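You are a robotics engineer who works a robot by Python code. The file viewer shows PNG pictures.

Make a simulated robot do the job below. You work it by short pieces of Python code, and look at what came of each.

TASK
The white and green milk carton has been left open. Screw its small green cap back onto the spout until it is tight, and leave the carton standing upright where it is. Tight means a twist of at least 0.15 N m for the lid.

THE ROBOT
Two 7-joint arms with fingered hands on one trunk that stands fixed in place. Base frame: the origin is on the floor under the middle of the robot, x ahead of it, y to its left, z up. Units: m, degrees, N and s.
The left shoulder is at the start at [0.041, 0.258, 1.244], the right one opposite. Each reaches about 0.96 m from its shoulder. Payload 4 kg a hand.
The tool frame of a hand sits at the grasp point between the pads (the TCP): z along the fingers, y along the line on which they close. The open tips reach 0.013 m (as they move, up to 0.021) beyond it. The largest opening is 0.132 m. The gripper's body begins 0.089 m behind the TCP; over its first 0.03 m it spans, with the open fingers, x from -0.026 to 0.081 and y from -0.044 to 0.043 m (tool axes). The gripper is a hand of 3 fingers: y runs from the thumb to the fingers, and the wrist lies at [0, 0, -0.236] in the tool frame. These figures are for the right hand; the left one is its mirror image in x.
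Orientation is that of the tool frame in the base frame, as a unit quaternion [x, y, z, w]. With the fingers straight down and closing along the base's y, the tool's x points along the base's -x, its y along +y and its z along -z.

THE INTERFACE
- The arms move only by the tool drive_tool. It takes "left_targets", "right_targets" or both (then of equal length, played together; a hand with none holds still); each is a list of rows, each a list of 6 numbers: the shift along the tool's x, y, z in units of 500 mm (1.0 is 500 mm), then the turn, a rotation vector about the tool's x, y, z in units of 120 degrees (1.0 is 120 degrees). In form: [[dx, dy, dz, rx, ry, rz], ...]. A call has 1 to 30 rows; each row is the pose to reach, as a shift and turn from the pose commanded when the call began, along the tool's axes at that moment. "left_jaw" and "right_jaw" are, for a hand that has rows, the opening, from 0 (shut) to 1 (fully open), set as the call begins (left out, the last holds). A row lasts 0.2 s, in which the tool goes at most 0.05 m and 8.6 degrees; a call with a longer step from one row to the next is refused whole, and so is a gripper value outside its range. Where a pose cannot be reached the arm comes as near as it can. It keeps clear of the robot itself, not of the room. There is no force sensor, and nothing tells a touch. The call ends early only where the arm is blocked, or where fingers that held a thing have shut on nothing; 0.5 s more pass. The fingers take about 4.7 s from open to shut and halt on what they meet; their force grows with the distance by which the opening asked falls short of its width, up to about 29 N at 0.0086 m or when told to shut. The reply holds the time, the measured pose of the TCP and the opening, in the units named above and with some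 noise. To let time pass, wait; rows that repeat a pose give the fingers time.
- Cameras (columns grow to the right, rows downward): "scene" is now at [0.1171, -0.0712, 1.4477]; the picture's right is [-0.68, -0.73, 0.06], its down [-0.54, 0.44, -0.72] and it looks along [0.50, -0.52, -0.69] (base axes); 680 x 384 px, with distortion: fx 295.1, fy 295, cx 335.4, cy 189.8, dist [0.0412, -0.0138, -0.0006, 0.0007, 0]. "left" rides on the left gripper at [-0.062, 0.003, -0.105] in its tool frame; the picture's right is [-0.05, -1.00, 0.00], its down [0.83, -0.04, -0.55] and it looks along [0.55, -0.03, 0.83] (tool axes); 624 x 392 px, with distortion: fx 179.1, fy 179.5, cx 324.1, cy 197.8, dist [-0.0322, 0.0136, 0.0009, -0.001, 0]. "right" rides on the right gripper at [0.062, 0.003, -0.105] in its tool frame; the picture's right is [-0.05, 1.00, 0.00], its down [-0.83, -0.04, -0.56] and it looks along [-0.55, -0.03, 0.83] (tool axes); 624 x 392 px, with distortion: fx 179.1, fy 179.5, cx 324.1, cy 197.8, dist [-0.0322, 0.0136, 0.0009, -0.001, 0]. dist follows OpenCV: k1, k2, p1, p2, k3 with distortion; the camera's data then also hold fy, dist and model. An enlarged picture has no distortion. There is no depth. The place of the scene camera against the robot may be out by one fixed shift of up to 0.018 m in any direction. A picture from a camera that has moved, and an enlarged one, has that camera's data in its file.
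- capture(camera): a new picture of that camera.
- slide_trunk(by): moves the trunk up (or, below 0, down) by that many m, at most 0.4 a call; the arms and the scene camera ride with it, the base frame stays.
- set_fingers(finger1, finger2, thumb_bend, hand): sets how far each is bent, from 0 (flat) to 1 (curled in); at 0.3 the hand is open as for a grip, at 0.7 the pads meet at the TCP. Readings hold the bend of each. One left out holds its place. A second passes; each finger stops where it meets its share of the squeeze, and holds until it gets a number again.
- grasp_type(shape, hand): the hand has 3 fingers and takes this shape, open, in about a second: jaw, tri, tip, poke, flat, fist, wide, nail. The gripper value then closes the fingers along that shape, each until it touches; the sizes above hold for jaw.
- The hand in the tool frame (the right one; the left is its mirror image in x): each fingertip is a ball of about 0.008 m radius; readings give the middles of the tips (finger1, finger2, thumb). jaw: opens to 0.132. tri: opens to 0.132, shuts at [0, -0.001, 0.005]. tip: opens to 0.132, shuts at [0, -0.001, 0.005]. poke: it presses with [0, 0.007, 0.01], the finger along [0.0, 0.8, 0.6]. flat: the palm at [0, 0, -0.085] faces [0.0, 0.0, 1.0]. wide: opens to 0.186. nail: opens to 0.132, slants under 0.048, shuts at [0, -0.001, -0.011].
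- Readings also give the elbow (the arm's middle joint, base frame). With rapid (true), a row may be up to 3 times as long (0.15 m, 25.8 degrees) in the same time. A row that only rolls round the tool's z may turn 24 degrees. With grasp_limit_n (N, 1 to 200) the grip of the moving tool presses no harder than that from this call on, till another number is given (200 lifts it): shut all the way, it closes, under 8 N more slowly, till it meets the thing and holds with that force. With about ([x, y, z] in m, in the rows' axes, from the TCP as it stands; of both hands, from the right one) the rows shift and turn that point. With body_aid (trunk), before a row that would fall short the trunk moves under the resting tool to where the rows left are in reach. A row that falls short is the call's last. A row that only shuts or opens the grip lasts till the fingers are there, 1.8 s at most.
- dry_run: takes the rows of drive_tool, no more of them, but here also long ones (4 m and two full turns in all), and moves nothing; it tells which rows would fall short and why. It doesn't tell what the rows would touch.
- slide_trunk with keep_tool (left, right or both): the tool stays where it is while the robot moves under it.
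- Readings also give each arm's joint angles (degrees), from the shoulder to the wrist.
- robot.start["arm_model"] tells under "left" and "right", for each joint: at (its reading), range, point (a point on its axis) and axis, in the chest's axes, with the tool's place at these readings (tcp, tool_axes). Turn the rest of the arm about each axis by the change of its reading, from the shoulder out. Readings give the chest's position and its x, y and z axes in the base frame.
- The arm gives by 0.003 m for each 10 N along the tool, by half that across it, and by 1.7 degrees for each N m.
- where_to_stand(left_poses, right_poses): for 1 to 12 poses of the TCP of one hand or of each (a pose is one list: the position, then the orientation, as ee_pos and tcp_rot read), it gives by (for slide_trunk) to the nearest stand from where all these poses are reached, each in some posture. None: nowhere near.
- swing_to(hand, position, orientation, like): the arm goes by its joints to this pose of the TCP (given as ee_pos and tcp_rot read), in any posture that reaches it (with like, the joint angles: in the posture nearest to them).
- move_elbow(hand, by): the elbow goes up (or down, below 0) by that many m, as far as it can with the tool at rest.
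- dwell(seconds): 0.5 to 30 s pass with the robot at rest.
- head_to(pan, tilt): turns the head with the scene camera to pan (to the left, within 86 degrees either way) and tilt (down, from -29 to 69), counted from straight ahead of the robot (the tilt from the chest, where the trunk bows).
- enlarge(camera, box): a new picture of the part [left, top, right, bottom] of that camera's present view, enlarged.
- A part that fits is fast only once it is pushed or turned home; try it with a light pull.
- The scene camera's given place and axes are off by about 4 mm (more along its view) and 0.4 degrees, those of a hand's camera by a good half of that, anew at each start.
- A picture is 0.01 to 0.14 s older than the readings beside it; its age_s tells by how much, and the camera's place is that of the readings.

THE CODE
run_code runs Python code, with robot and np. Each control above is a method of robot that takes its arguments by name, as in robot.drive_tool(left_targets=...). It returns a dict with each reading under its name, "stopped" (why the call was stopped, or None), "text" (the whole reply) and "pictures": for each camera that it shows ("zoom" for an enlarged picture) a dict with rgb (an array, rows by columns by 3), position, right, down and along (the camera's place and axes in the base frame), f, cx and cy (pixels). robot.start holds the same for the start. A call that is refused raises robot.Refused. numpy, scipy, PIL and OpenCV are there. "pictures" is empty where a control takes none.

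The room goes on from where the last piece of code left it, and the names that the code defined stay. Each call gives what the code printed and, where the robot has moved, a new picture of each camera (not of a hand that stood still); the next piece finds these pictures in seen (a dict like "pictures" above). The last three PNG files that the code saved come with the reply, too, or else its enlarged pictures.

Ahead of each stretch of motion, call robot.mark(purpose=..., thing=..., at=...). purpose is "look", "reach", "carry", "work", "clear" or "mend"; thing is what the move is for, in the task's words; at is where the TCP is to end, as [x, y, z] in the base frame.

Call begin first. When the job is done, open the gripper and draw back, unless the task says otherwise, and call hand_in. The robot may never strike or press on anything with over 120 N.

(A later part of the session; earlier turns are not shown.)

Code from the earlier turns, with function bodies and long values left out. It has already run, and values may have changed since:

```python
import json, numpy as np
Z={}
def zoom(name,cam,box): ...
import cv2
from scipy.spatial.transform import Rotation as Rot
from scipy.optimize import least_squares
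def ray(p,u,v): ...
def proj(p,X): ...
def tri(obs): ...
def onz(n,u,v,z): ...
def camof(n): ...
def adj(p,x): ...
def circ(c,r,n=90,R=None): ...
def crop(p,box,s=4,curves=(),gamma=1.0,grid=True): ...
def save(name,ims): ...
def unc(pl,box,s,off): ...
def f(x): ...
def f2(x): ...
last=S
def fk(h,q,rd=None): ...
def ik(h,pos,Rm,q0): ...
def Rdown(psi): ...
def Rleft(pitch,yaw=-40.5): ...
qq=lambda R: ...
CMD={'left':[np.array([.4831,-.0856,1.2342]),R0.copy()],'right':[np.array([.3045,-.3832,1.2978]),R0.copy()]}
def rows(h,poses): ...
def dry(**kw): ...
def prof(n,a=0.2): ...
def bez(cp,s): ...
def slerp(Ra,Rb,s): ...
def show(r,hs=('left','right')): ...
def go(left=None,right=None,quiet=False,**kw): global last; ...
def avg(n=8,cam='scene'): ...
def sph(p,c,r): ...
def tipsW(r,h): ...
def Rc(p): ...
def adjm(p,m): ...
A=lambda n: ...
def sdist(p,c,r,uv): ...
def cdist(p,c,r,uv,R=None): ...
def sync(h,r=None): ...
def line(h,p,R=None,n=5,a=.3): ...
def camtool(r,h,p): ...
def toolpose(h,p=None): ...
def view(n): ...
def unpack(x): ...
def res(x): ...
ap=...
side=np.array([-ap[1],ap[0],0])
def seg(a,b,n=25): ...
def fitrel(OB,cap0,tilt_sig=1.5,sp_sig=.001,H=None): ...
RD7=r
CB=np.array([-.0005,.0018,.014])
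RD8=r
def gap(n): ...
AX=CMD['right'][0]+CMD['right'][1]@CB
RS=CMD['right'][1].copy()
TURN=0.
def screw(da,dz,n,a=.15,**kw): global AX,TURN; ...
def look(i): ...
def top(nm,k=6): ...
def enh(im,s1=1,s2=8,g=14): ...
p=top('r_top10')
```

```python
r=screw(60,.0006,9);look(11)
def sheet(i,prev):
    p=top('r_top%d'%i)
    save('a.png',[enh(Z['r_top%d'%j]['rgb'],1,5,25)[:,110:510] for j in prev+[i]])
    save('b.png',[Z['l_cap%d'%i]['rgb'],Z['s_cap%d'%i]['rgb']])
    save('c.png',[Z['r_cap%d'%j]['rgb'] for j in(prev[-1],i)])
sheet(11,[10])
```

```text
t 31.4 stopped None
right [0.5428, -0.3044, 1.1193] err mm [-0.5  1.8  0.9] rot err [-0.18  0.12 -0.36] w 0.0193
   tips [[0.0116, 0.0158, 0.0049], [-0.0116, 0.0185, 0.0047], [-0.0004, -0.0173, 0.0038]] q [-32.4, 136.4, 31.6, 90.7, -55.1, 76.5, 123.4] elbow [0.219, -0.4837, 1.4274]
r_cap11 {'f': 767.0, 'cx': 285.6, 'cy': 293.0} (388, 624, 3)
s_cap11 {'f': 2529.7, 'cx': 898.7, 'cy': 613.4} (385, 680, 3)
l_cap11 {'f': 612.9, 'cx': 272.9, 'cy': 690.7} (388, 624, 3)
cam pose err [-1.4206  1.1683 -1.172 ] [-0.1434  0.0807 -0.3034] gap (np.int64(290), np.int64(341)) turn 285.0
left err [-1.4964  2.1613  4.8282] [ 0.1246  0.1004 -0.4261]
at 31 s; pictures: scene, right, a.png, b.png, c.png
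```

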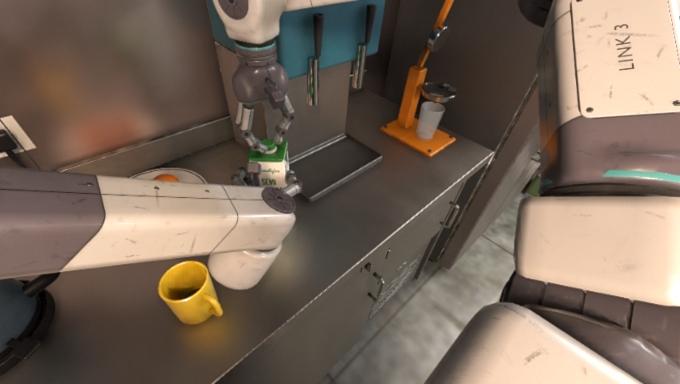

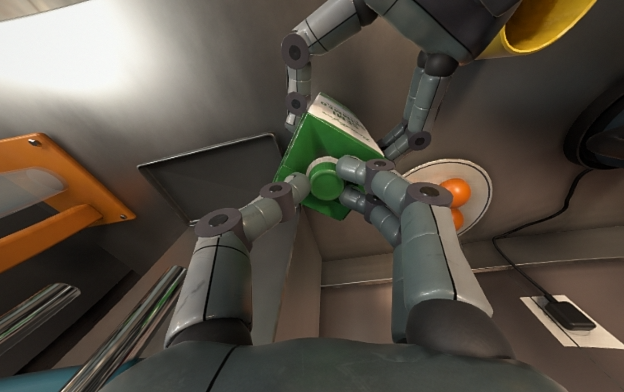

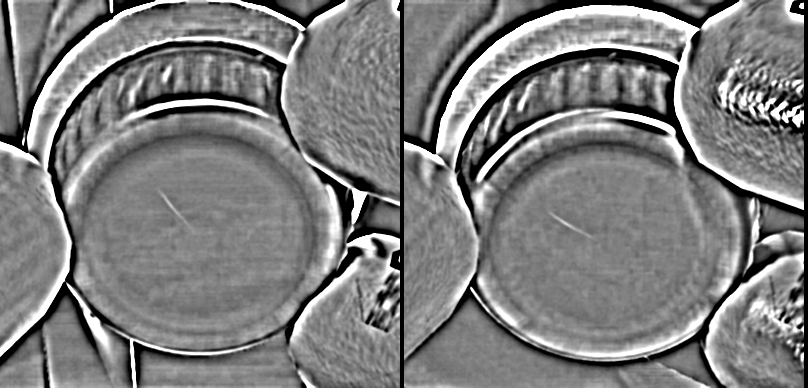

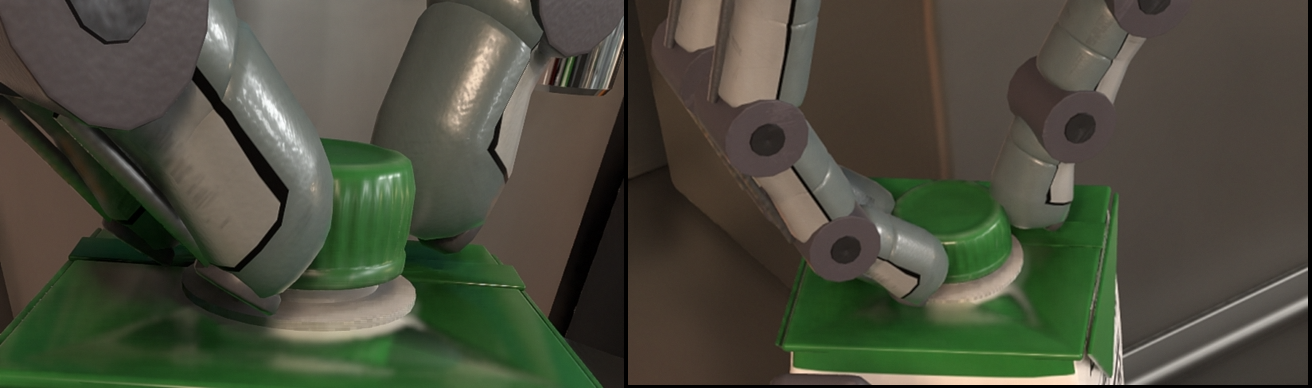

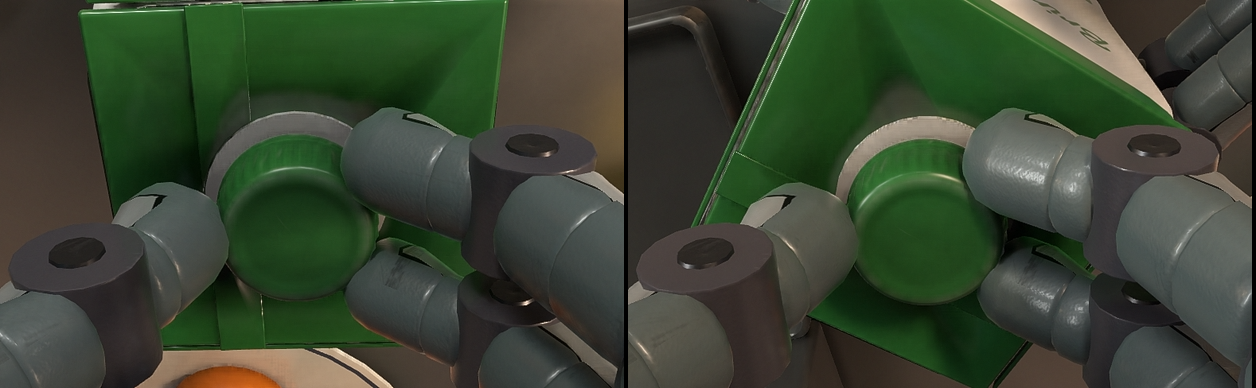

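```python
RD11=last
def zerr(r,h):return np.degrees(Rot.from_matrix(Rot.from_quat(r[h+'_tcp_rot']).as_matrix()@CMD[h][1].T).as_rotvec())
print('left',zerr(RD8,'left'),zerr(RD11,'left'))
r=screw(20,0,6,a=.4,right_jaw=0.0,grasp_limit_n=20);RD12=r;look(12);print('left',zerr(r,'left'),r['left_gripper_width'])
sheet(12,[10,11])
```

```text
left [0.201  0.2081 0.0642] [ 0.1708  0.2403 -0.2933]
t 33.1 stopped None
right [0.5428, -0.3051, 1.119] err mm [-0.1  0.8  0.6] rot err [-0.08 -0.1  -0.45] w 0.02
   tips [[0.0121, 0.0139, 0.004], [-0.0124, 0.0187, 0.005], [-0.0004, -0.0173, 0.0038]] q [-31.0, 138.1, 28.9, 90.8, -52.8, 75.2, 142.3] elbow [0.2196, -0.477, 1.4387]
r_cap12 {'f': 767.0, 'cx': 285.6, 'cy': 293.0} (388, 624, 3)
s_cap12 {'f': 2529.7, 'cx': 898.7, 'cy': 613.4} (385, 680, 3)
l_cap12 {'f': 612.9, 'cx': 272.9, 'cy': 690.7} (388, 624, 3)
cam pose err [-1.1341  2.7722 -0.4227] [-0.0494 -0.1466 -0.4719] gap (np.int64(289), np.int64(339)) turn 305.0
left err [-2.2528  1.1882  2.733 ] [ 0.1098  0.1099 -0.5632]
left [ 0.0304  0.1207 -0.3663] 0.0609
at 33 s; pictures: scene, right, a.png, b.png, c.png
```

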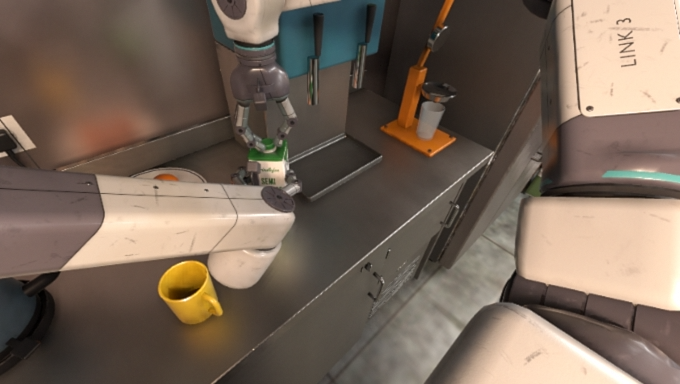

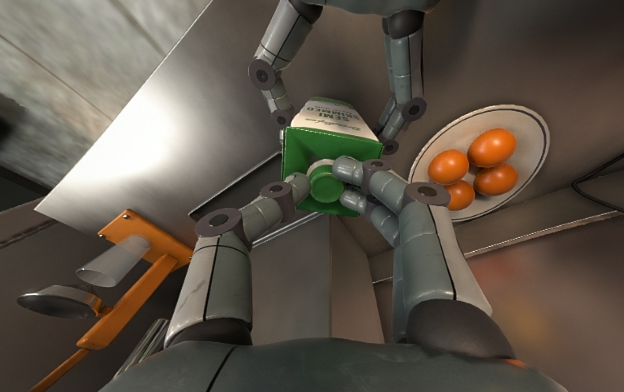

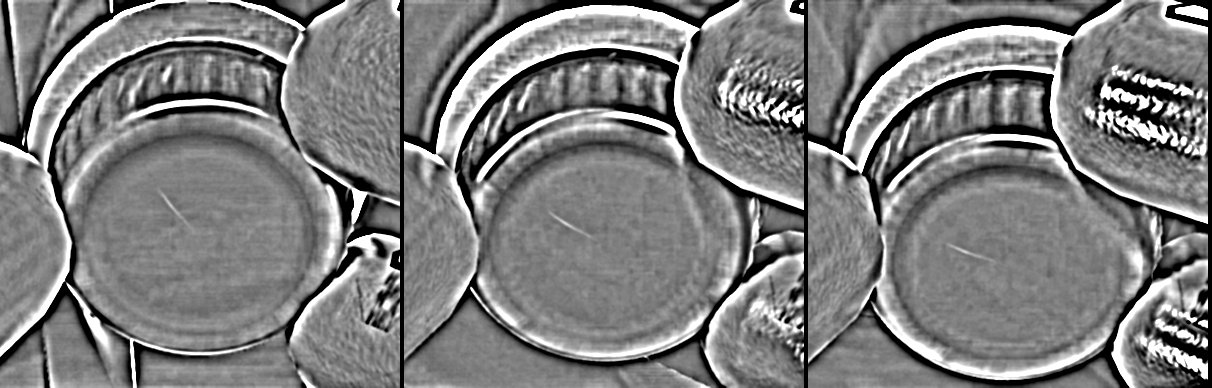

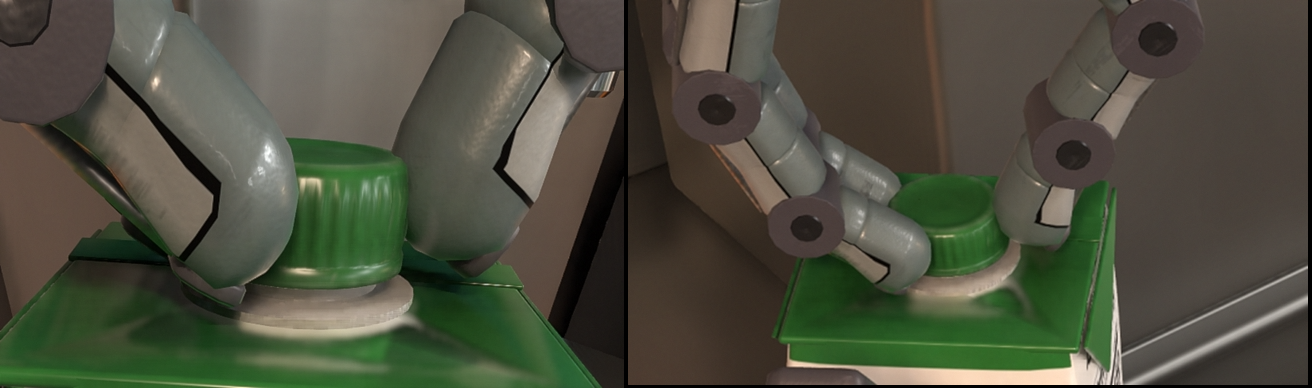

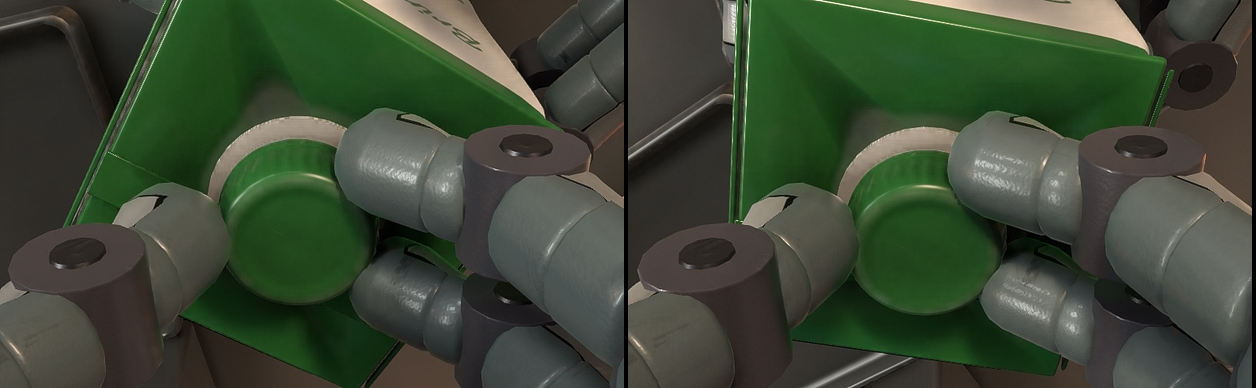

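```python
def stack(cam,k=4):
    ims=[robot.capture(camera=cam)['pictures'][cam] for _ in range(k)];p=dict(ims[0]);p['rgb']=np.mean([i['rgb'] for i in ims],0).astype(np.uint8);return p
B={c:stack(c) for c in('right','left')}
Bz={'r':zoom('r_b1','right',[40,0,600,352]),'l':zoom('l_b1','left',[40,0,600,352])}
robot.mark(purpose='clear',thing='small green cap',at=[.47,-.34,1.23])
r=go(right=[tuple(CMD['right'])],right_jaw=.36);RD13=r
Af={c:stack(c) for c in('right','left')}
look(13);print('left',zerr(r,'left'))
def twist(p,q,mask,zplane):
    a=cv2.cvtColor(p['rgb'],cv2.COLOR_RGB2GRAY);b=cv2.cvtColor(q['rgb'],cv2.COLOR_RGB2GRAY);b=np.clip(b*(a[mask>0].mean()/b[mask>0].mean()),0,255).astype(np.uint8)
    f0=cv2.goodFeaturesToTrack(a,200,.03,5,mask=mask);f1,st,e=cv2.calcOpticalFlowPyrLK(a,b,f0,None,winSize=(13,13),maxLevel=2);ok=st[:,0]==1;f0=f0[ok,0];f1=f1[ok,0]
    X=np.array([onz(p,u,v,zplane(u,v)) for u,v in f0])
    s=least_squares(lambda x:np.r_[(proj(adj(p,x),X)-f1).ravel()/.15,x[:3]/.003],np.zeros(6),x_scale=.001,loss='soft_l1')
    print(len(f0),'shift mm',s.x[:3]*1000,'rot deg',np.degrees(s.x[3:]),'median res',np.median(np.abs(s.fun))*.15)
m=np.zeros((392,624),np.uint8);m[100:185,430:560]=1;m[185:215,465:560]=1;m[205:255,90:185]=1;m[195:225,25:70]=1;m[120:150,278:388]=1
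twist(B['right'],Af['right'],m,lambda u,v:1.101 if 275<u<390 and v<152 else (.905 if u>420 else .885))
sheet(13,[11,12])
```

```text
r_b1 {'f': 194.4, 'cx': 314.5, 'cy': 218.9} (388, 624, 3)
l_b1 {'f': 194.4, 'cx': 314.5, 'cy': 218.9} (388, 624, 3)
t 34.4 stopped None
right [0.543, -0.3052, 1.1183] err mm [ 0.1  0.7 -0.1] rot err [-0.19 -0.06  0.02] w 0.0477
   tips [[0.0123, 0.0323, 0.0046], [-0.0118, 0.0313, 0.0055], [0.0002, -0.0317, 0.0044]] q [-31.0, 138.1, 28.9, 90.7, -52.7, 75.2, 142.7] elbow [0.2196, -0.477, 1.4387]
r_cap13 {'f': 767.0, 'cx': 285.6, 'cy': 293.0} (388, 624, 3)
s_cap13 {'f': 2529.7, 'cx': 898.7, 'cy': 613.4} (385, 680, 3)
l_cap13 {'f': 612.9, 'cx': 272.9, 'cy': 690.7} (388, 624, 3)
cam pose err [-1.1001  2.4878 -2.0053] [-0.0666 -0.0628 -0.045 ] gap (np.int64(290), np.int64(340)) turn 305.0
left err [-1.8896  1.7545  4.5636] [ 0.1722  0.0246 -0.045 ]
left [0.201  0.2081 0.0642]
46 shift mm [ 2.7597 -0.3141 -0.0673] rot deg [ 0.1078  0.2733 -0.5177] median res 0.2786959533134734
at 34 s; pictures: scene, right, a.png, b.png, c.png
```

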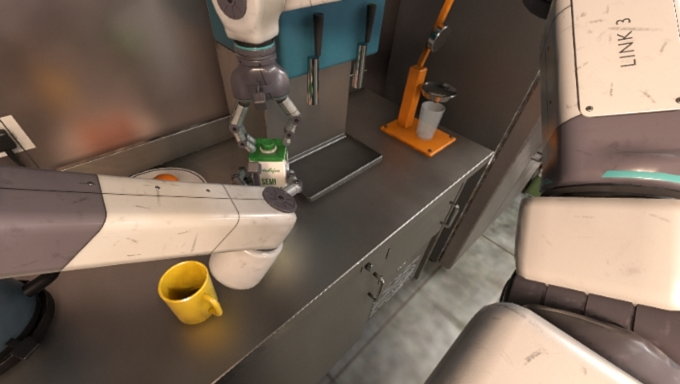

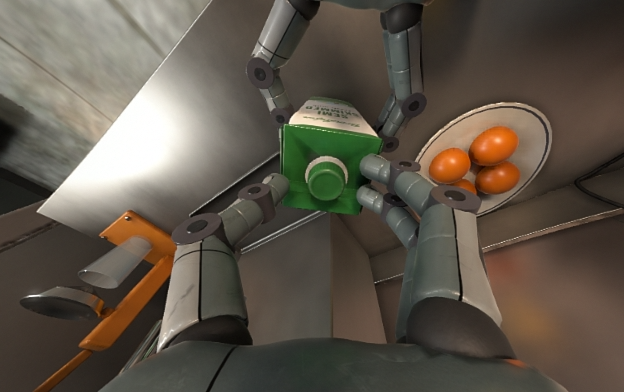

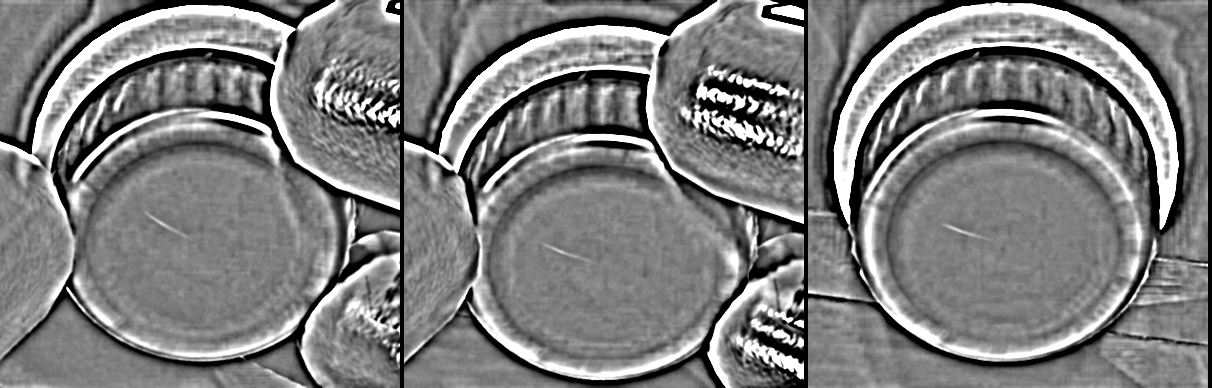

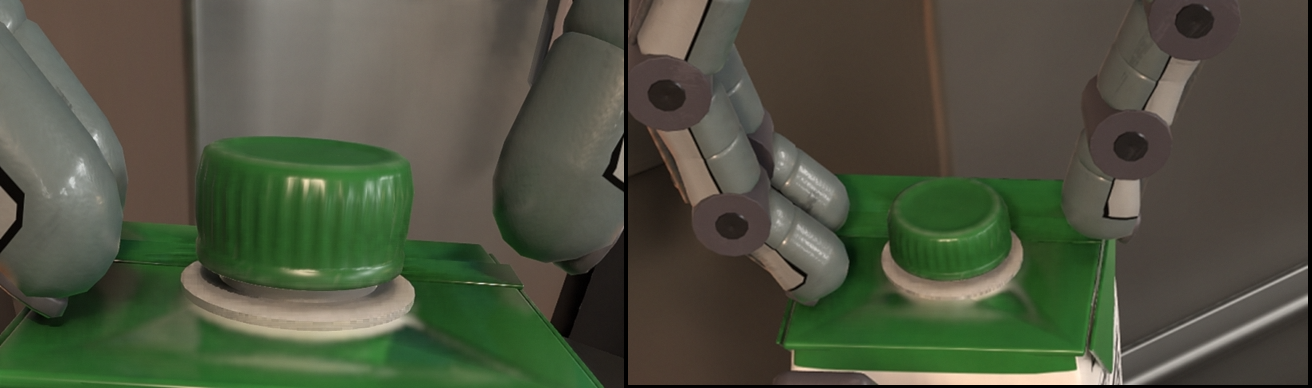

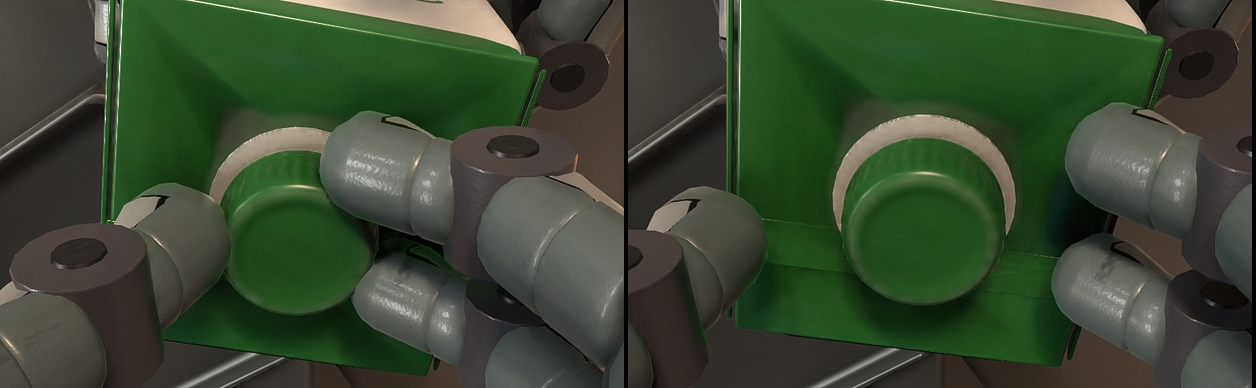

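```python
n=17
sr=prof(12,.35);pR=CMD['right'][0]
pr=[(p,CMD['right'][1]) for p in bez([pR,pR+[0,0,.08],[.465,-.345,1.225]],sr)];pr+=[pr[-1]]*(n-12)
pL=CMD['left'][0];pe=pL-.11*ap+.015*side+[0,0,.03]
pl=[tuple(CMD['left'])]*7+[(p,CMD['left'][1]) for p in bez([pL,pL-.08*ap+[0,0,.015],pe],prof(10,.35))]
d=robot.dry_run(left_targets=rows('left',pl),right_targets=rows('right',pr));print(d['text'])
if 'every row is in reach' in d['text']:
    robot.mark(purpose='clear',thing='milk carton and its cap',at=[.465,-.345,1.225])
    r=go(left=pl,right=pr,left_jaw=.85)
    zoom('s_cartE','scene',[220,125,320,245]);zoom('s_topE','scene',[240,130,300,170]);zoom('l_topE','left',[270,20,420,140])
```

```text
every row is in reach
left fingertips at the last pose, as now bent (base frame): [[0.491, -0.187, 1.085], [0.487, -0.183, 1.062], [0.437, -0.244, 1.074]]
right fingertips at the last pose, as now bent (base frame): [[0.471, -0.31, 1.219], [0.491, -0.323, 1.219], [0.449, -0.371, 1.221]]
t 38.1 stopped None
left [0.4605, -0.2094, 1.0759] err mm [-2.2  2.7  2.9] rot err [-0.07  0.29  0.  ] w 0.1118
   tips [[-0.0122, 0.0627, 0.0059], [0.0117, 0.0635, 0.0056], [-0.0001, -0.066, 0.0042]] q [125.3, -4.5, -115.8, 117.3, -162.7, 64.1, 34.1] elbow [0.3392, 0.2062, 1.4009]
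right [0.4646, -0.3427, 1.2254] err mm [-0.4  2.3  0.4] rot err [-0.16  0.05 -0.09] w 0.0477
   tips [[0.0123, 0.0323, 0.0046], [-0.0118, 0.0313, 0.0055], [0.0002, -0.0317, 0.0044]] q [-12.4, 128.3, 27.3, 97.5, -54.4, 90.5, 142.6] elbow [0.1377, -0.5151, 1.4486]
s_cartE {'f': 947.8, 'cx': 548.9, 'cy': 207.6} (385, 680, 3)
s_topE {'f': 2839.6, 'cx': 967.1, 'cy': 574.1} (385, 680, 3)
l_topE {'f': 562.7, 'cx': 243.8, 'cy': 570.5} (388, 624, 3)
at 38 s; pictures: scene, right, left, 150_zoom.png, 151_zoom.png, 152_zoom.png
```

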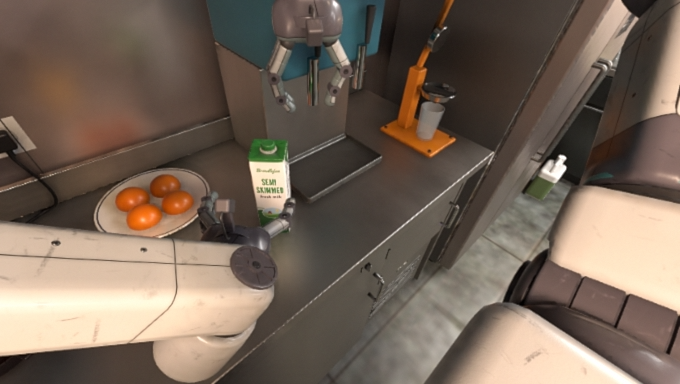

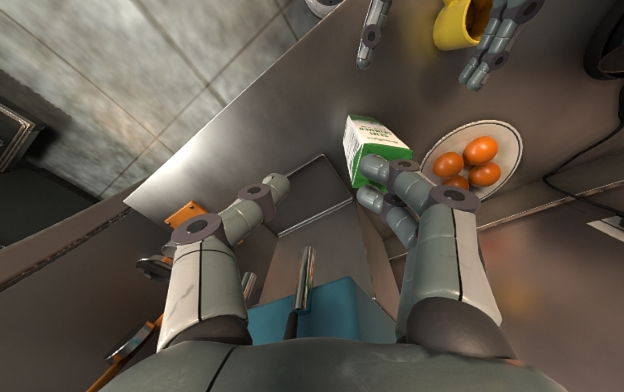

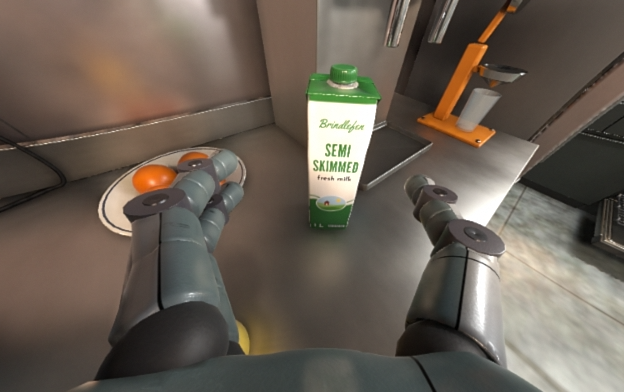

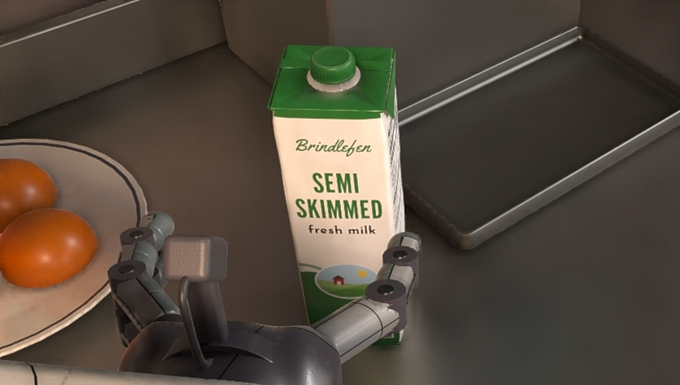

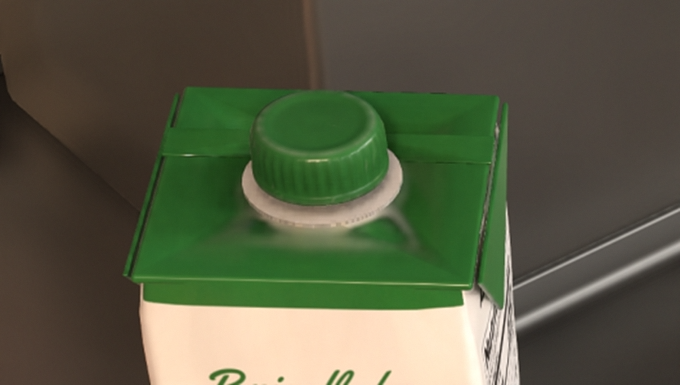

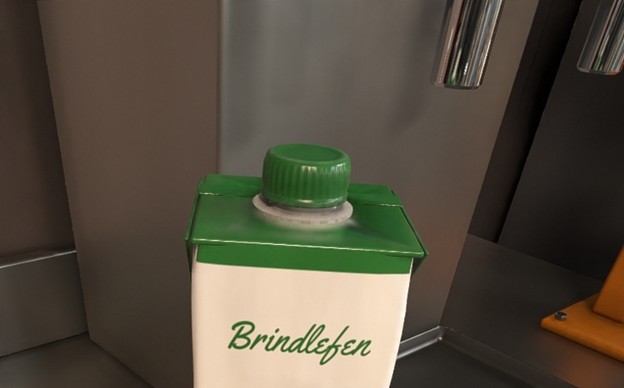

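Request:
hand_in()

```text
Handed in.
```

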